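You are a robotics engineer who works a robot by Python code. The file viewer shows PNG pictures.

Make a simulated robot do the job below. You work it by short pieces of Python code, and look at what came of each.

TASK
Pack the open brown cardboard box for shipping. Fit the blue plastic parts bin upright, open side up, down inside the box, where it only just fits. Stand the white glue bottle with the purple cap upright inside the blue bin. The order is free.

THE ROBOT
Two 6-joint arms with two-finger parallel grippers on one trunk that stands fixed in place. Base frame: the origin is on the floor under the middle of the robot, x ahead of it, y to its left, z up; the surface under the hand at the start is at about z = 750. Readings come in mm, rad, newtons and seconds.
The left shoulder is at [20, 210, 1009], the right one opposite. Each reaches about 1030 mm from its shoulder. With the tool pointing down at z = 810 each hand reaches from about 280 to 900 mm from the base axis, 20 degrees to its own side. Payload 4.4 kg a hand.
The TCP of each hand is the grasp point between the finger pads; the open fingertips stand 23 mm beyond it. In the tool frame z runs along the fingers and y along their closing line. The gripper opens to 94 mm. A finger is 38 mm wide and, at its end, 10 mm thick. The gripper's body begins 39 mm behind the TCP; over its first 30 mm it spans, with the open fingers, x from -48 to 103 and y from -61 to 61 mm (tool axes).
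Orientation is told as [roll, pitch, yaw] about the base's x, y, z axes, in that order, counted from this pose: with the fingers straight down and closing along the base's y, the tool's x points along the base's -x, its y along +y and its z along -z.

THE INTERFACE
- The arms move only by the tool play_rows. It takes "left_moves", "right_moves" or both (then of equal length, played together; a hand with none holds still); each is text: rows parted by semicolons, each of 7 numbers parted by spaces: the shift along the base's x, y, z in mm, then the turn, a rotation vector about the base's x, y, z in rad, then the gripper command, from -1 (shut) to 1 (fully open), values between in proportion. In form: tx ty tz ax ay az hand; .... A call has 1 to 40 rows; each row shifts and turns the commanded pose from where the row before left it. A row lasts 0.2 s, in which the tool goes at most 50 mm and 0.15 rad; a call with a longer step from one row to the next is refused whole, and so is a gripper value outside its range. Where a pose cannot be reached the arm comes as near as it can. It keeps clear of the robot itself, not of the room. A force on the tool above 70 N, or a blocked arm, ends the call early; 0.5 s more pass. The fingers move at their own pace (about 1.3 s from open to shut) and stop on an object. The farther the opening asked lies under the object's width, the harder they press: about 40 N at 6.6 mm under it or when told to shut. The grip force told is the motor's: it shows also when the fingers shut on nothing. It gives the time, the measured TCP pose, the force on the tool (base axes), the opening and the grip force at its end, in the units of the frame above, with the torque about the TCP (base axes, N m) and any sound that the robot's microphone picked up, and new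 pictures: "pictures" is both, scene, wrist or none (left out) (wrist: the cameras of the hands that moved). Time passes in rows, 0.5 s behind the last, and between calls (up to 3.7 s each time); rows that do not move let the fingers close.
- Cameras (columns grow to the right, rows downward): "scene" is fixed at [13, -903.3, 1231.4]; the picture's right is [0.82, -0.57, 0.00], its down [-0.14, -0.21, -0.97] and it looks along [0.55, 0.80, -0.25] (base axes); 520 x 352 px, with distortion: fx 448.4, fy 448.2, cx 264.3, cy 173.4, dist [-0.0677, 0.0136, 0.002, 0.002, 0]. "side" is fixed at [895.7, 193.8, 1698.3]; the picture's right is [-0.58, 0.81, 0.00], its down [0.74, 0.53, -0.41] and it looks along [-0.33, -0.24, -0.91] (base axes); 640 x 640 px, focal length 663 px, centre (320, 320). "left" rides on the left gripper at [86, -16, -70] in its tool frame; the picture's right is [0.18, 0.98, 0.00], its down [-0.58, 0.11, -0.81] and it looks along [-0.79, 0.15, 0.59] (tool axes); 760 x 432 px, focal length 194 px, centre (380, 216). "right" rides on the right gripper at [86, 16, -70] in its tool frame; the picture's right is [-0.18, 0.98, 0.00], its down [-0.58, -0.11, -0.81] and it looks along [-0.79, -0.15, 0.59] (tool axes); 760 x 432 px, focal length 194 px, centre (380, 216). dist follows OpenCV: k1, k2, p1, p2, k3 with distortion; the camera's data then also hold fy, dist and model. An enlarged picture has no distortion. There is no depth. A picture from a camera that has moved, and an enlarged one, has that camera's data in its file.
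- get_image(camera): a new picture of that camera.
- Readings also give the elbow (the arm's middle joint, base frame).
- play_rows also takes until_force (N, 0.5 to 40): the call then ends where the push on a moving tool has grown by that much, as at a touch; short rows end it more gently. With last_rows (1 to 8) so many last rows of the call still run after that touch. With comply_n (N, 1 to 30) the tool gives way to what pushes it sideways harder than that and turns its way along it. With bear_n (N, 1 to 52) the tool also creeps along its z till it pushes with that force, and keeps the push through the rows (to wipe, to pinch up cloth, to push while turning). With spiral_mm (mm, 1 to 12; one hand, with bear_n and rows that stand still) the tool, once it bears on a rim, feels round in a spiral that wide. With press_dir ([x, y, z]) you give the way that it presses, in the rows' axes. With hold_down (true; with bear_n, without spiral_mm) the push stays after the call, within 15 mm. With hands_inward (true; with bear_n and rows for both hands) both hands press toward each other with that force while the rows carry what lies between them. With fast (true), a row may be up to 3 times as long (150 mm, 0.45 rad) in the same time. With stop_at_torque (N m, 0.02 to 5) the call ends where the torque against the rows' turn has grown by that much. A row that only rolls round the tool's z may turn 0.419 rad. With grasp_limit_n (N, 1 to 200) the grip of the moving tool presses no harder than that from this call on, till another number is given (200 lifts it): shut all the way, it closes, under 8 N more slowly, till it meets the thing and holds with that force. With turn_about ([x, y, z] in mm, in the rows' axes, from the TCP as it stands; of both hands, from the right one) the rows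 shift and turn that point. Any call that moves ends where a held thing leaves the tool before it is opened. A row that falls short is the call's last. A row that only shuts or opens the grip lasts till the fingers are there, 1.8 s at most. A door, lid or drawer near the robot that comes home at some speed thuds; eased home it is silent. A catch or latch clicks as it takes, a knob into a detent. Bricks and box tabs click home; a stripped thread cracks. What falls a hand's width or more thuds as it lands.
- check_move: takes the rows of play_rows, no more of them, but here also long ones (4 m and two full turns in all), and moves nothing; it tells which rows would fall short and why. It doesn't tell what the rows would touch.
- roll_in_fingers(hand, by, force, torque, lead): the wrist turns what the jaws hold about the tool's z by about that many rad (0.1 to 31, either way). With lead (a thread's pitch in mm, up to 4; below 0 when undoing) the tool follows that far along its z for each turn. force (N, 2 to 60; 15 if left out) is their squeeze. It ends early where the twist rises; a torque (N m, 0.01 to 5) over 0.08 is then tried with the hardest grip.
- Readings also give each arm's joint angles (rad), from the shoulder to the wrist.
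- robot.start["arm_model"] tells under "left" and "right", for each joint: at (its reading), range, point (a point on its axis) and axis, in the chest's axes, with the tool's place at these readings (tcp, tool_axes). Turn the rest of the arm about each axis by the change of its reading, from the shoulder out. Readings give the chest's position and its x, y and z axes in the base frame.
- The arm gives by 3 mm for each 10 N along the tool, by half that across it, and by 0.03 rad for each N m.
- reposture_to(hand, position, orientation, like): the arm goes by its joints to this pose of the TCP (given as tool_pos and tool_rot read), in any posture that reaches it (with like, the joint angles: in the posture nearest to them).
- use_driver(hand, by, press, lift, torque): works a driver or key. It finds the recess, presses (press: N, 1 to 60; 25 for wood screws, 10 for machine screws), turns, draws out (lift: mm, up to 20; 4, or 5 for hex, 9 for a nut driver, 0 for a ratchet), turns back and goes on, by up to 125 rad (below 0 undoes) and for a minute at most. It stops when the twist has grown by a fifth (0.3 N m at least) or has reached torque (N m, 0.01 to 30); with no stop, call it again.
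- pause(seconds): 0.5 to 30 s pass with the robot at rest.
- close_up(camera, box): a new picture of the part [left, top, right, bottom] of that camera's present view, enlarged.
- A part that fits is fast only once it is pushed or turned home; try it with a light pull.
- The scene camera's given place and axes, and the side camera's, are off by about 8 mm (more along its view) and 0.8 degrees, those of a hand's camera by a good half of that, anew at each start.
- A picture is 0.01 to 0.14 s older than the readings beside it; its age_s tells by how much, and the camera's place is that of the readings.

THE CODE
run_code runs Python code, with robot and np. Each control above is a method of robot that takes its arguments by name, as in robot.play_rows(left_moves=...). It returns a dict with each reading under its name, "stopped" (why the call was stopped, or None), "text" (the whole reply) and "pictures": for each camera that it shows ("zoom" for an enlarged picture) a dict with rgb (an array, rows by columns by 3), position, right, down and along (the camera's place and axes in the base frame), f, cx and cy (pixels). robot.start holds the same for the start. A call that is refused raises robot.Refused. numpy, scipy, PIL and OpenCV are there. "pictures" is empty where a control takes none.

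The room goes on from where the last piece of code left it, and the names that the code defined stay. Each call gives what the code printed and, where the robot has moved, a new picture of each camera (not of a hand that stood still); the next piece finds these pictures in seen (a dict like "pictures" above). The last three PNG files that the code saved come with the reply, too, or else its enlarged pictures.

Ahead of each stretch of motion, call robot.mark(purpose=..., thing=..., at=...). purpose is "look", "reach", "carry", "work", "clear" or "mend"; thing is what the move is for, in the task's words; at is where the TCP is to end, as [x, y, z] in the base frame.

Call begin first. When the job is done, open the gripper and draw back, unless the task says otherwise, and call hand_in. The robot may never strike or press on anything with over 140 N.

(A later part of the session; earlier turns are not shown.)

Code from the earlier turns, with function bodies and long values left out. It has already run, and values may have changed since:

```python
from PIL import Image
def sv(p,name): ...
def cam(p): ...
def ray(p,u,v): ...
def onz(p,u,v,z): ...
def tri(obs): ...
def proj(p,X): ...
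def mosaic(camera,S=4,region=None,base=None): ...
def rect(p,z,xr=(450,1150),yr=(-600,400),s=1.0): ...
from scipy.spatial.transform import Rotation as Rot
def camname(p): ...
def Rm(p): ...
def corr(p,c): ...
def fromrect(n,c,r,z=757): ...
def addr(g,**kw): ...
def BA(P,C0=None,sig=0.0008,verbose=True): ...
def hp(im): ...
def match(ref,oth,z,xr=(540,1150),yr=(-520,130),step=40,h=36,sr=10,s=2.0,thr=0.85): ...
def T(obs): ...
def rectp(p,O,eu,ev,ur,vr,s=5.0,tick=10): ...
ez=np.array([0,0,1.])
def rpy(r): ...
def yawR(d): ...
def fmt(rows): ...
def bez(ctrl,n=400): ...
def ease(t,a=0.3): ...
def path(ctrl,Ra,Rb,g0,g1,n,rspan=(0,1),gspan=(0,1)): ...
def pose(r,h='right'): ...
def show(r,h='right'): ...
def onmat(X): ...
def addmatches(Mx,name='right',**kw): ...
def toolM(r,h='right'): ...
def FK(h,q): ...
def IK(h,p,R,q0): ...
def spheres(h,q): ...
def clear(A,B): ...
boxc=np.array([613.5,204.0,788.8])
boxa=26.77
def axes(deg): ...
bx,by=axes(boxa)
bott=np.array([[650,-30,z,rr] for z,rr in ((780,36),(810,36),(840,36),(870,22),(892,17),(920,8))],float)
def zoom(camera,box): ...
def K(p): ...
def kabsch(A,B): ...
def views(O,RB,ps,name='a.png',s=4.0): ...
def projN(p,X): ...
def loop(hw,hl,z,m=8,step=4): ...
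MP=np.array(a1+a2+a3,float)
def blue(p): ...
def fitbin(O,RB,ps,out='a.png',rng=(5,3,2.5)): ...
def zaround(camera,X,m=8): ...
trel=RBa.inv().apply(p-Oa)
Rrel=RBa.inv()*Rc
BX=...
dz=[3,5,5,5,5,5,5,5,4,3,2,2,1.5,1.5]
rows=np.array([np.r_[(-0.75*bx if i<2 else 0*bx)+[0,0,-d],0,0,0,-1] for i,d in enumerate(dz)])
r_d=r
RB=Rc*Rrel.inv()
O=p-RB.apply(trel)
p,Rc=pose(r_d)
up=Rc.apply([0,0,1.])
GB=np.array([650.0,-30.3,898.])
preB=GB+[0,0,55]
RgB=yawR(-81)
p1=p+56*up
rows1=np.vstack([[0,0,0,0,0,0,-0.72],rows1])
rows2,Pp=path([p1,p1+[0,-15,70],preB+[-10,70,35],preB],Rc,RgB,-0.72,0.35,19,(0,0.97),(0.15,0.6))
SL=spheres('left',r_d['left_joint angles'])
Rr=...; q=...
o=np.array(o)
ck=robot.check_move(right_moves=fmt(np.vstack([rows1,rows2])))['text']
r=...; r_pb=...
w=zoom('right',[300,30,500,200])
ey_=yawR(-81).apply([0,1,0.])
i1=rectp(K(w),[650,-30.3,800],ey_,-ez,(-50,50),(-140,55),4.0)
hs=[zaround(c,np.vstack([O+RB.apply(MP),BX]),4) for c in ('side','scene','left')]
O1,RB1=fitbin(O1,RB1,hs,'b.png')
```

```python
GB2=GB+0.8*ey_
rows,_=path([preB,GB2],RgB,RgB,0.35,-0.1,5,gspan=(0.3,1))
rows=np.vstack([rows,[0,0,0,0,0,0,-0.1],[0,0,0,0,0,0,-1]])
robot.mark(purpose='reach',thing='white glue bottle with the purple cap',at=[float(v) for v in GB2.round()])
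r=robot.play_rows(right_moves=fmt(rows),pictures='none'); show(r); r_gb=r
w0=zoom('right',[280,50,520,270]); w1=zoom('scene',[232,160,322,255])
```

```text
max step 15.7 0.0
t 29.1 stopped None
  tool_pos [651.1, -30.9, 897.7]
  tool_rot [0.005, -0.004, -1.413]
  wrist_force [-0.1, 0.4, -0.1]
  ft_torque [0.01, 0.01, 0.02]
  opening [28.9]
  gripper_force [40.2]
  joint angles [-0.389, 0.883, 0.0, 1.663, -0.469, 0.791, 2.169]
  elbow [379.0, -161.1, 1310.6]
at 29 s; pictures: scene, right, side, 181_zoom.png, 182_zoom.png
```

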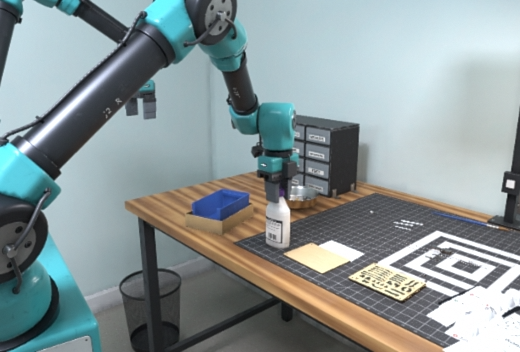

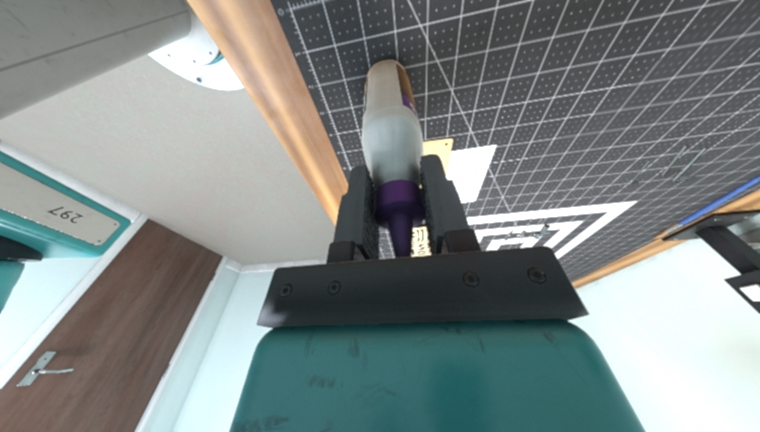

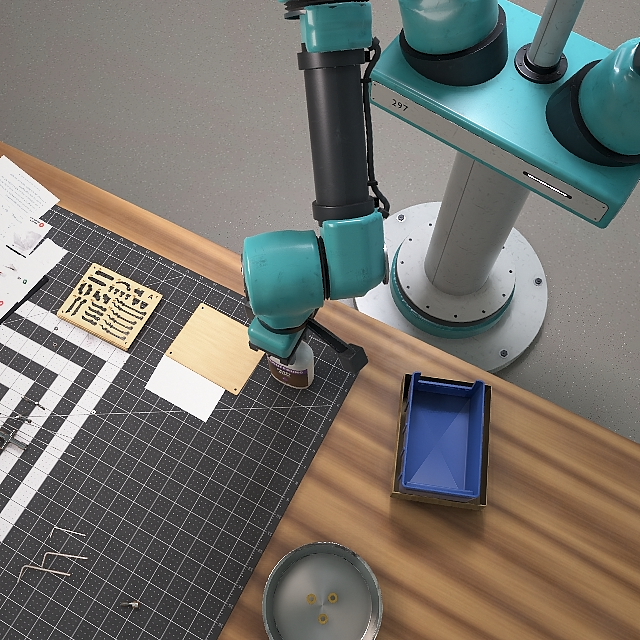

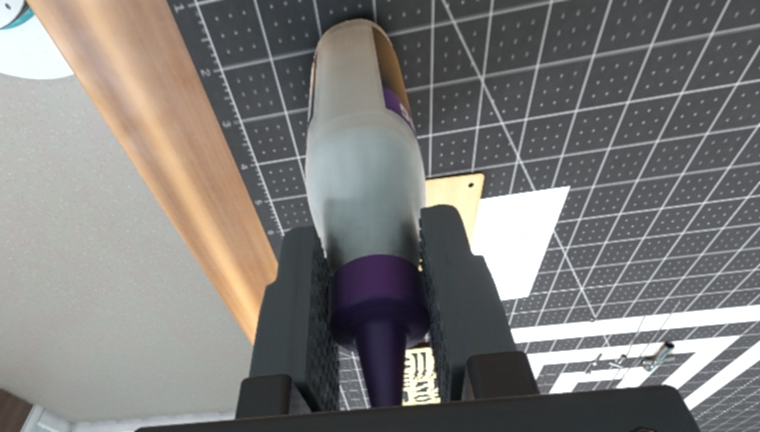

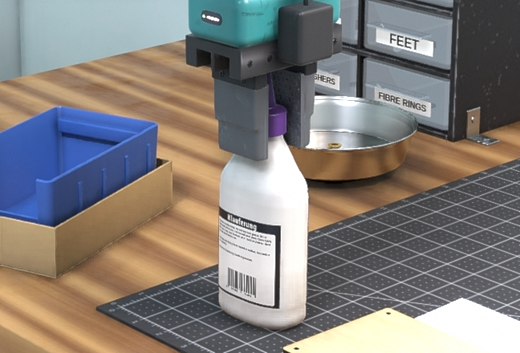

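```python
HB=np.array([O1[0],O1[1],985.]); RhB=yawR(boxa-90)
rows,Pp=path([GB2,GB2+[0,0,60],HB+[22,-150,20],HB],RgB,RhB,-1,-1,16,(0.15,1))
q=np.array(r_gb['right_joint angles']);Rr=RgB;o=[]
for row,pp in zip(rows,Pp[1:]):
    Rr=Rot.from_rotvec(row[3:6])*Rr; q=IK('right',pp,Rr,q); o.append(np.r_[(pp-O1)@by,pp[2]-146,clear(spheres('right',q),SL)])
o=np.array(o); print(o.T)
ck=robot.check_move(right_moves=fmt(rows))['text']; print(ck)
if ck.startswith('every row') and o[:,2].min()>20 and o[o[:,0]>-105,1].min()>833:
    robot.mark(purpose='carry',thing='white glue bottle with the purple cap',at=[616.,201.,900.])
    r=robot.play_rows(right_moves=fmt(rows),pictures='none'); show(r); r_hb=r
    w2=zoom('right',[280,50,520,270]); w3=zoom('scene',[165,125,275,240]); w4=zoom('left',[0,0,320,200])
```

```text
max step 24.7 0.033
[[-221.8 -221.1 -217.9 -209.7 -194.6 -175.  -153.3 -130.7 -107.6  -84.2
   -60.8  -38.9  -21.8   -9.7   -2.4    0. ]
 [ 754.6  762.3  774.7  790.5  807.1  820.5  830.1  836.7  840.9  843.1
   843.7  842.9  841.6  840.3  839.3  839. ]
 [ 272.4  268.4  260.5  246.9  226.9  203.9  180.4  156.9  133.6  110.9
    88.8   69.1   54.4   44.4   38.7   36.9]]
every row is in reach
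t 32.6 stopped None
  tool_pos [616.2, 201.4, 984.7]
  tool_rot [0.001, -0.006, -1.109]
  wrist_force [0.6, 0.2, -2.2]
  ft_torque [-0.04, -0.01, 0.01]
  opening [28.9]
  gripper_force [40.0]
  joint angles [-0.726, 1.028, 0.0, 1.283, -0.3, 1.087, 2.011]
  elbow [335.5, -16.6, 1298.9]
at 33 s; pictures: scene, right, side, 186_zoom.png, 187_zoom.png, 188_zoom.png
```

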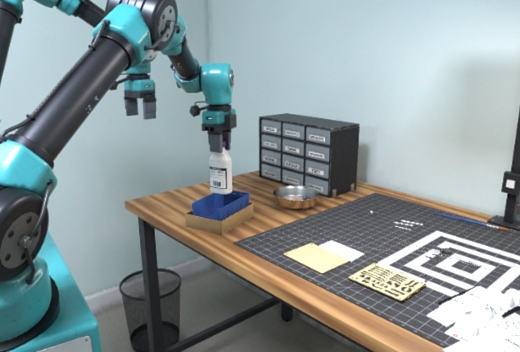

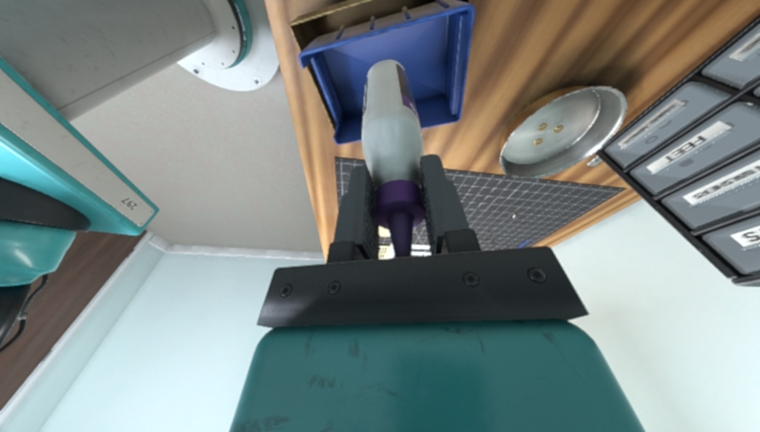

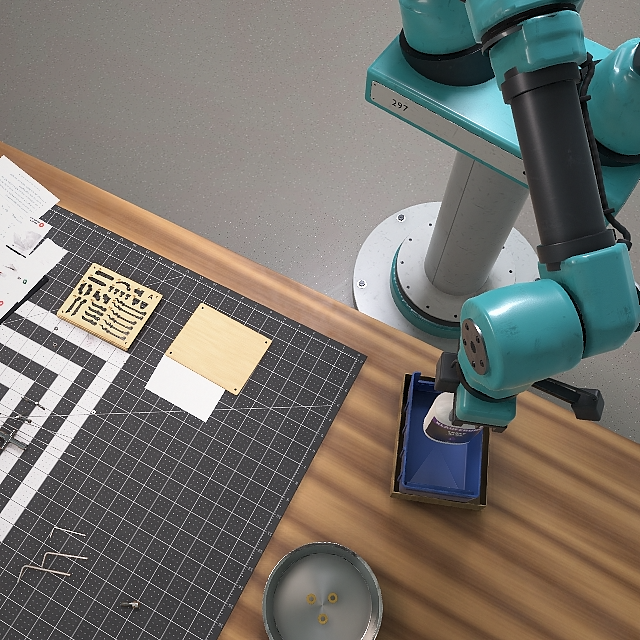

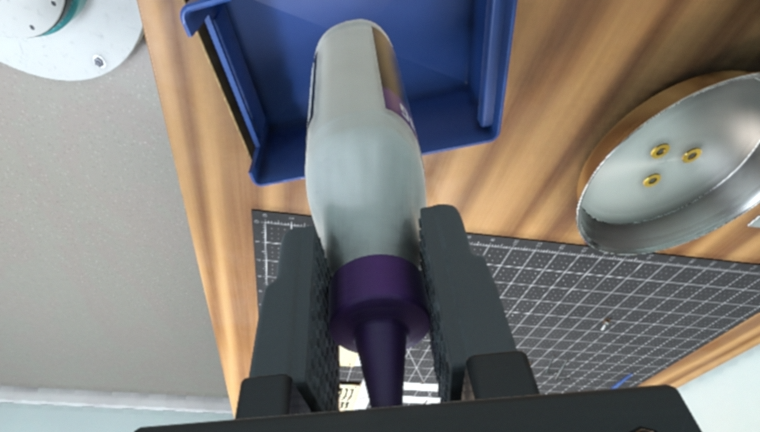

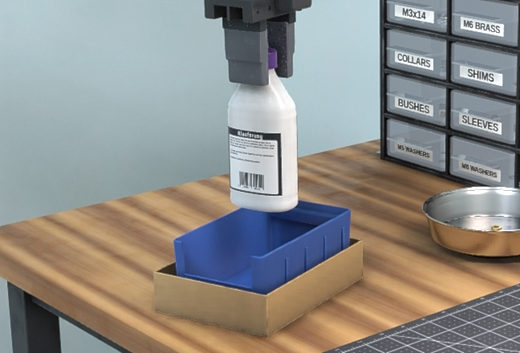

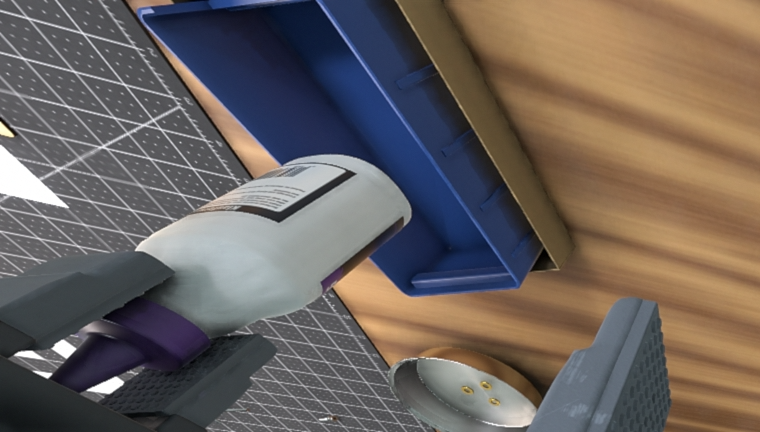

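```python
robot.mark(purpose='carry',thing='white glue bottle with the purple cap',at=[616.,201.,900.])
rows,_=path([HB,HB+[0,0,-76]],RhB,RhB,-1,-1,7)
r=robot.play_rows(right_moves=fmt(rows),pictures='none'); show(r)
if r['stopped'] is None:
    rows=np.array([[0,0,-d,0,0,0,-1] for d in (2.5,2.5,2,1.5,1.5,1.5,1.5,1.5)])
    r=robot.play_rows(right_moves=fmt(rows),until_force=3.5,pictures='none'); show(r)
r_db=r
w3=zoom('scene',[165,135,275,240]); w4=zoom('side',[365,350,535,520]); w2=zoom('right',[240,0,560,240])
```

```text
max step 15.5 0.0
t 34.3 stopped None
  tool_pos [616.8, 201.0, 907.9]
  tool_rot [0.001, -0.006, -1.109]
  wrist_force [0.1, -0.3, -2.1]
  ft_torque [-0.04, 0.0, -0.01]
  opening [28.9]
  gripper_force [40.0]
  joint angles [-0.696, 1.101, 0.0, 1.351, -0.337, 0.948, 2.04]
  elbow [351.4, -6.8, 1272.5]
t 36.0 stopped stopped in row 6 (right hand): the force on the tool changed by as much as was asked; the commanded pose now lies on the row's line, as far along as the tool got
  tool_pos [617.5, 200.7, 899.0]
  tool_rot [0.001, -0.006, -1.109]
  wrist_force [0.0, 0.2, -2.0]
  ft_torque [0.01, -0.04, -0.02]
  opening [28.9]
  gripper_force [40.1]
  joint angles [-0.693, 1.11, 0.0, 1.353, -0.342, 0.935, 2.042]
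  elbow [355.1, -7.5, 1263.8]
at 36 s; pictures: scene, right, side, 192_zoom.png, 193_zoom.png, 194_zoom.png
```

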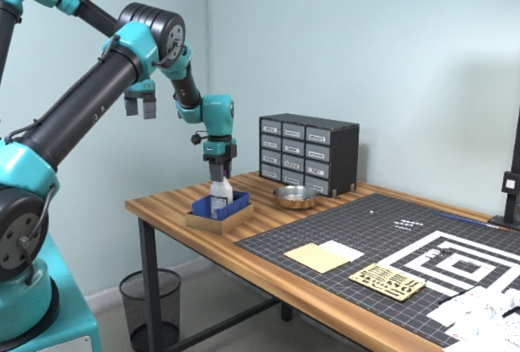

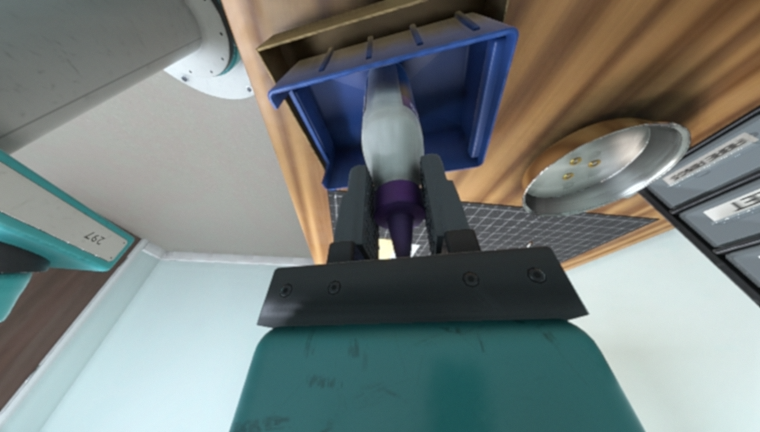

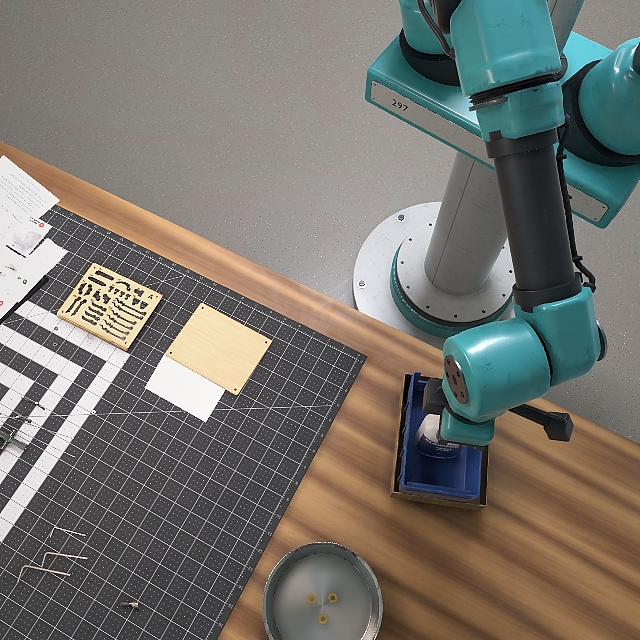

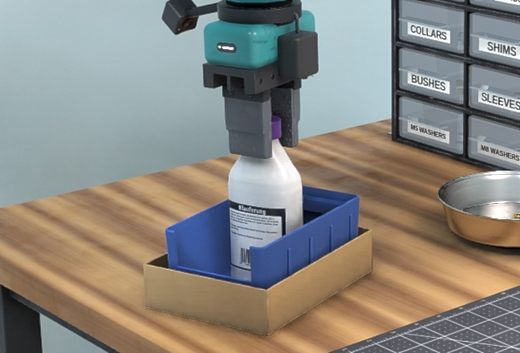

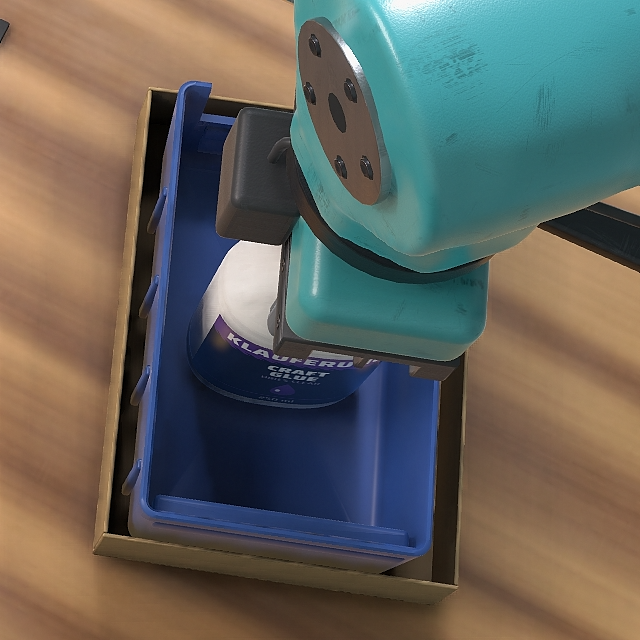

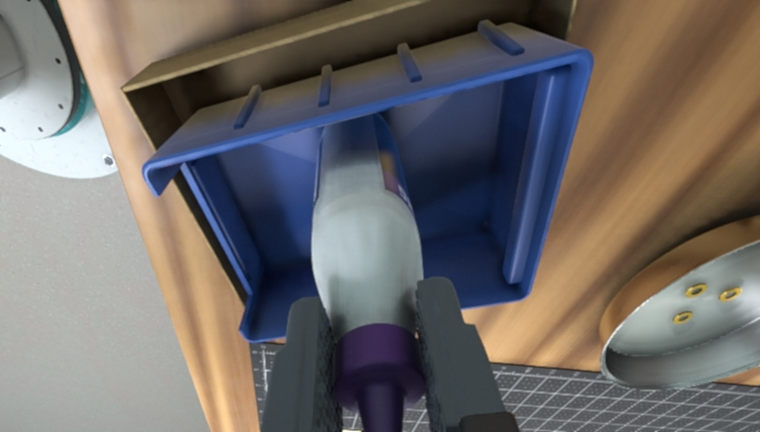

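```python
p,Rc=pose(r_db); E=np.array([600,70,1030.])
rows,Pp=path([p,p+[0,0,100],E+[8,50,0],E],RhB,RhB,1,1,10)
rows=np.vstack([[0,0,0,0,0,0,1],rows]); print(Pp)
ck=robot.check_move(right_moves=fmt(rows))['text']; print(ck)
if ck.startswith('every row'):
    robot.mark(purpose='clear',thing='white glue bottle with the purple cap',at=[float(v) for v in E])
    r=robot.play_rows(right_moves=fmt(rows),pictures='none'); show(r)
    w3=zoom('scene',[170,150,275,240]); w4=zoom('side',[365,350,535,520]); w5=zoom('left',[20,0,320,190])
```

```text
max step 29.7 0.0
[[ 617.5  200.7  899. ]
 [ 617.5  200.6  904. ]
 [ 617.4  199.6  918.8]
 [ 616.8  194.6  943.1]
 [ 615.3  182.6  970.2]
 [ 613.   164.1  993.4]
 [ 610.   140.5 1011.1]
 [ 606.4  113.5 1023. ]
 [ 603.    89.6 1028.5]
 [ 600.8   74.9 1029.9]
 [ 600.    70.  1030. ]]
every row is in reach
t 39.3 stopped None
  tool_pos [599.9, 69.9, 1030.4]
  tool_rot [0.003, -0.003, -1.102]
  wrist_force [-0.6, 0.2, 0.2]
  ft_torque [0.05, -0.01, 0.02]
  opening [93.8]
  gripper_force [0.1]
  joint angles [-0.62, 0.771, 0.0, 1.583, -0.34, 1.021, 1.936]
  elbow [307.3, -117.4, 1368.9]
at 39 s; pictures: scene, right, side, 198_zoom.png, 199_zoom.png, 200_zoom.png
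```

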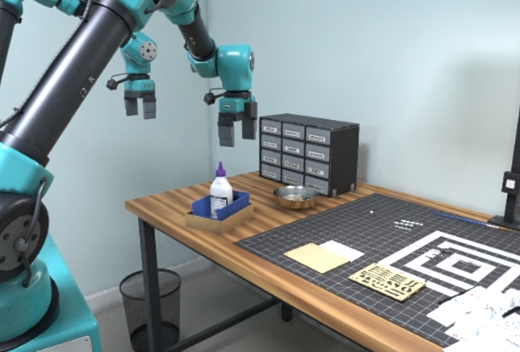

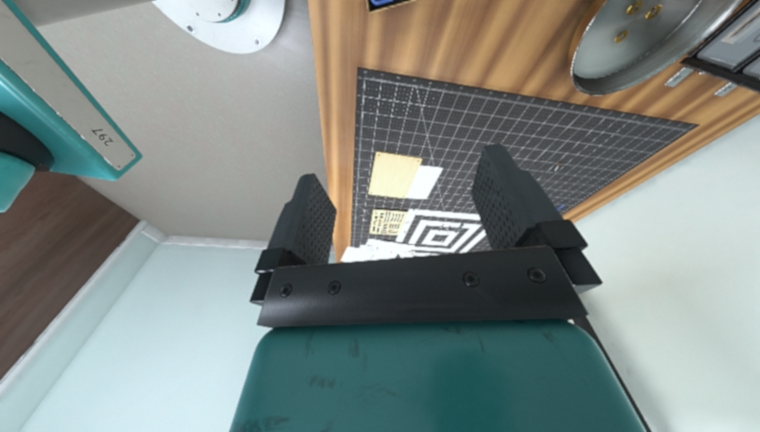

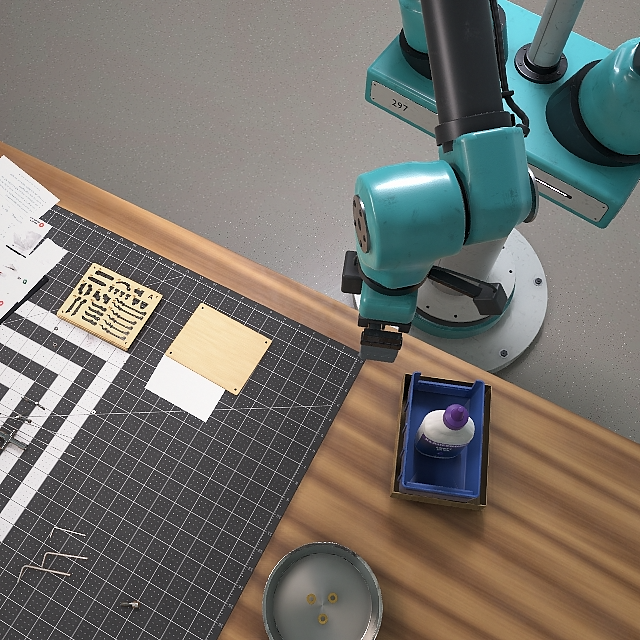

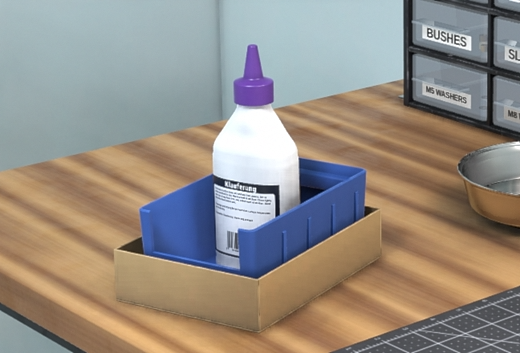

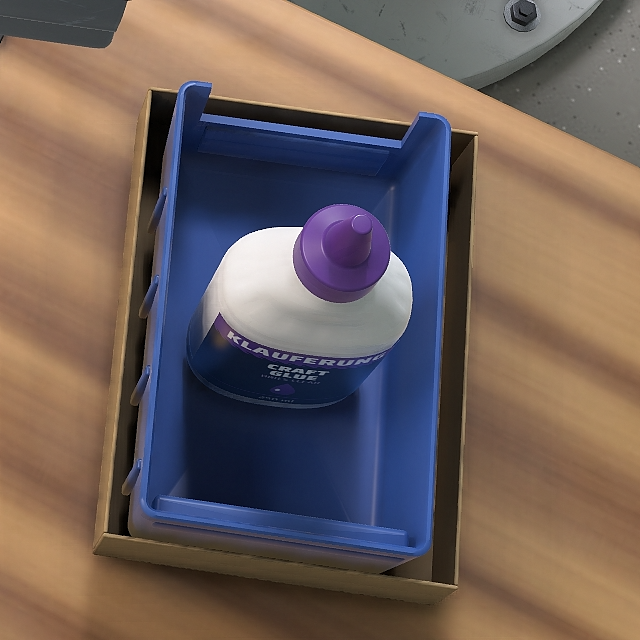

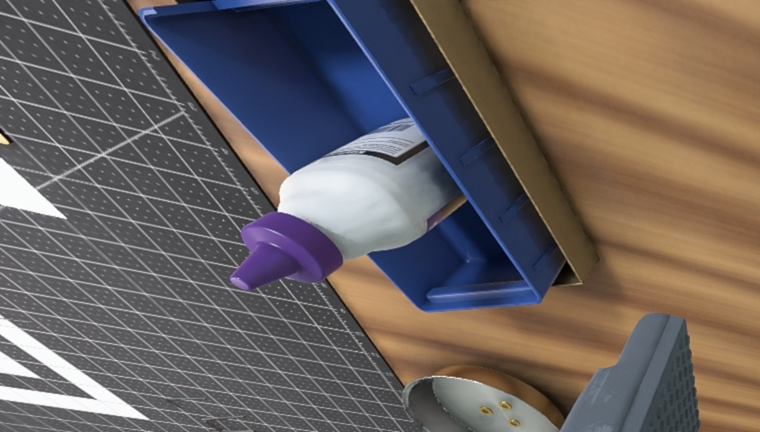

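```python
print('tip',*T([(w3,252,46),(w4,362,225),(w5,239,283)]))
_=fitbin(O1,RB1,[w3,w4,w5],None)
a=robot.start['pictures']['side']['rgb'].astype(float); b=robot.get_image(camera='side')['pictures']['side']['rgb'].astype(float)
Image.fromarray(np.clip(np.abs(a-b)*3,0,255).astype(np.uint8)).save('a.png')
```

```text
tip [616.9 201.3 929.5] [0.3, 1.0, 1.0]
bin [616.2 200.8 821.2] [0.05, 0.47, 116.84] [(47, 0.14), (59, 0.11), (51, 0.12)]
at 39 s; pictures: a.png
```

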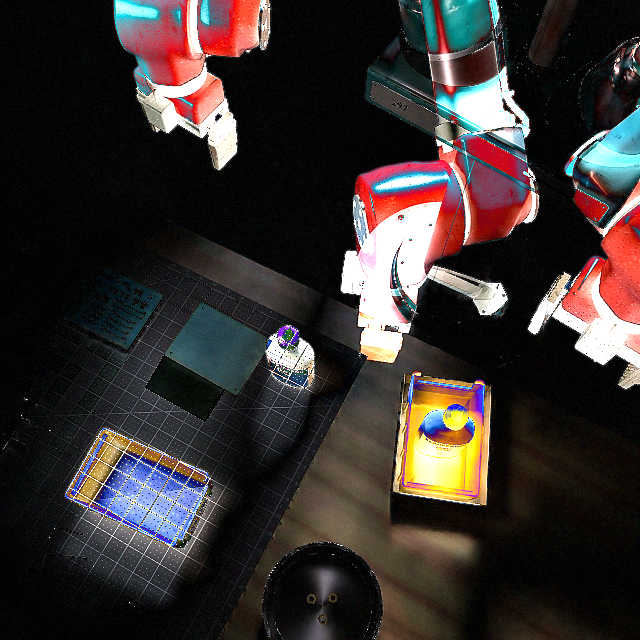

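Request:
hand_in()

```text
Handed in.
```

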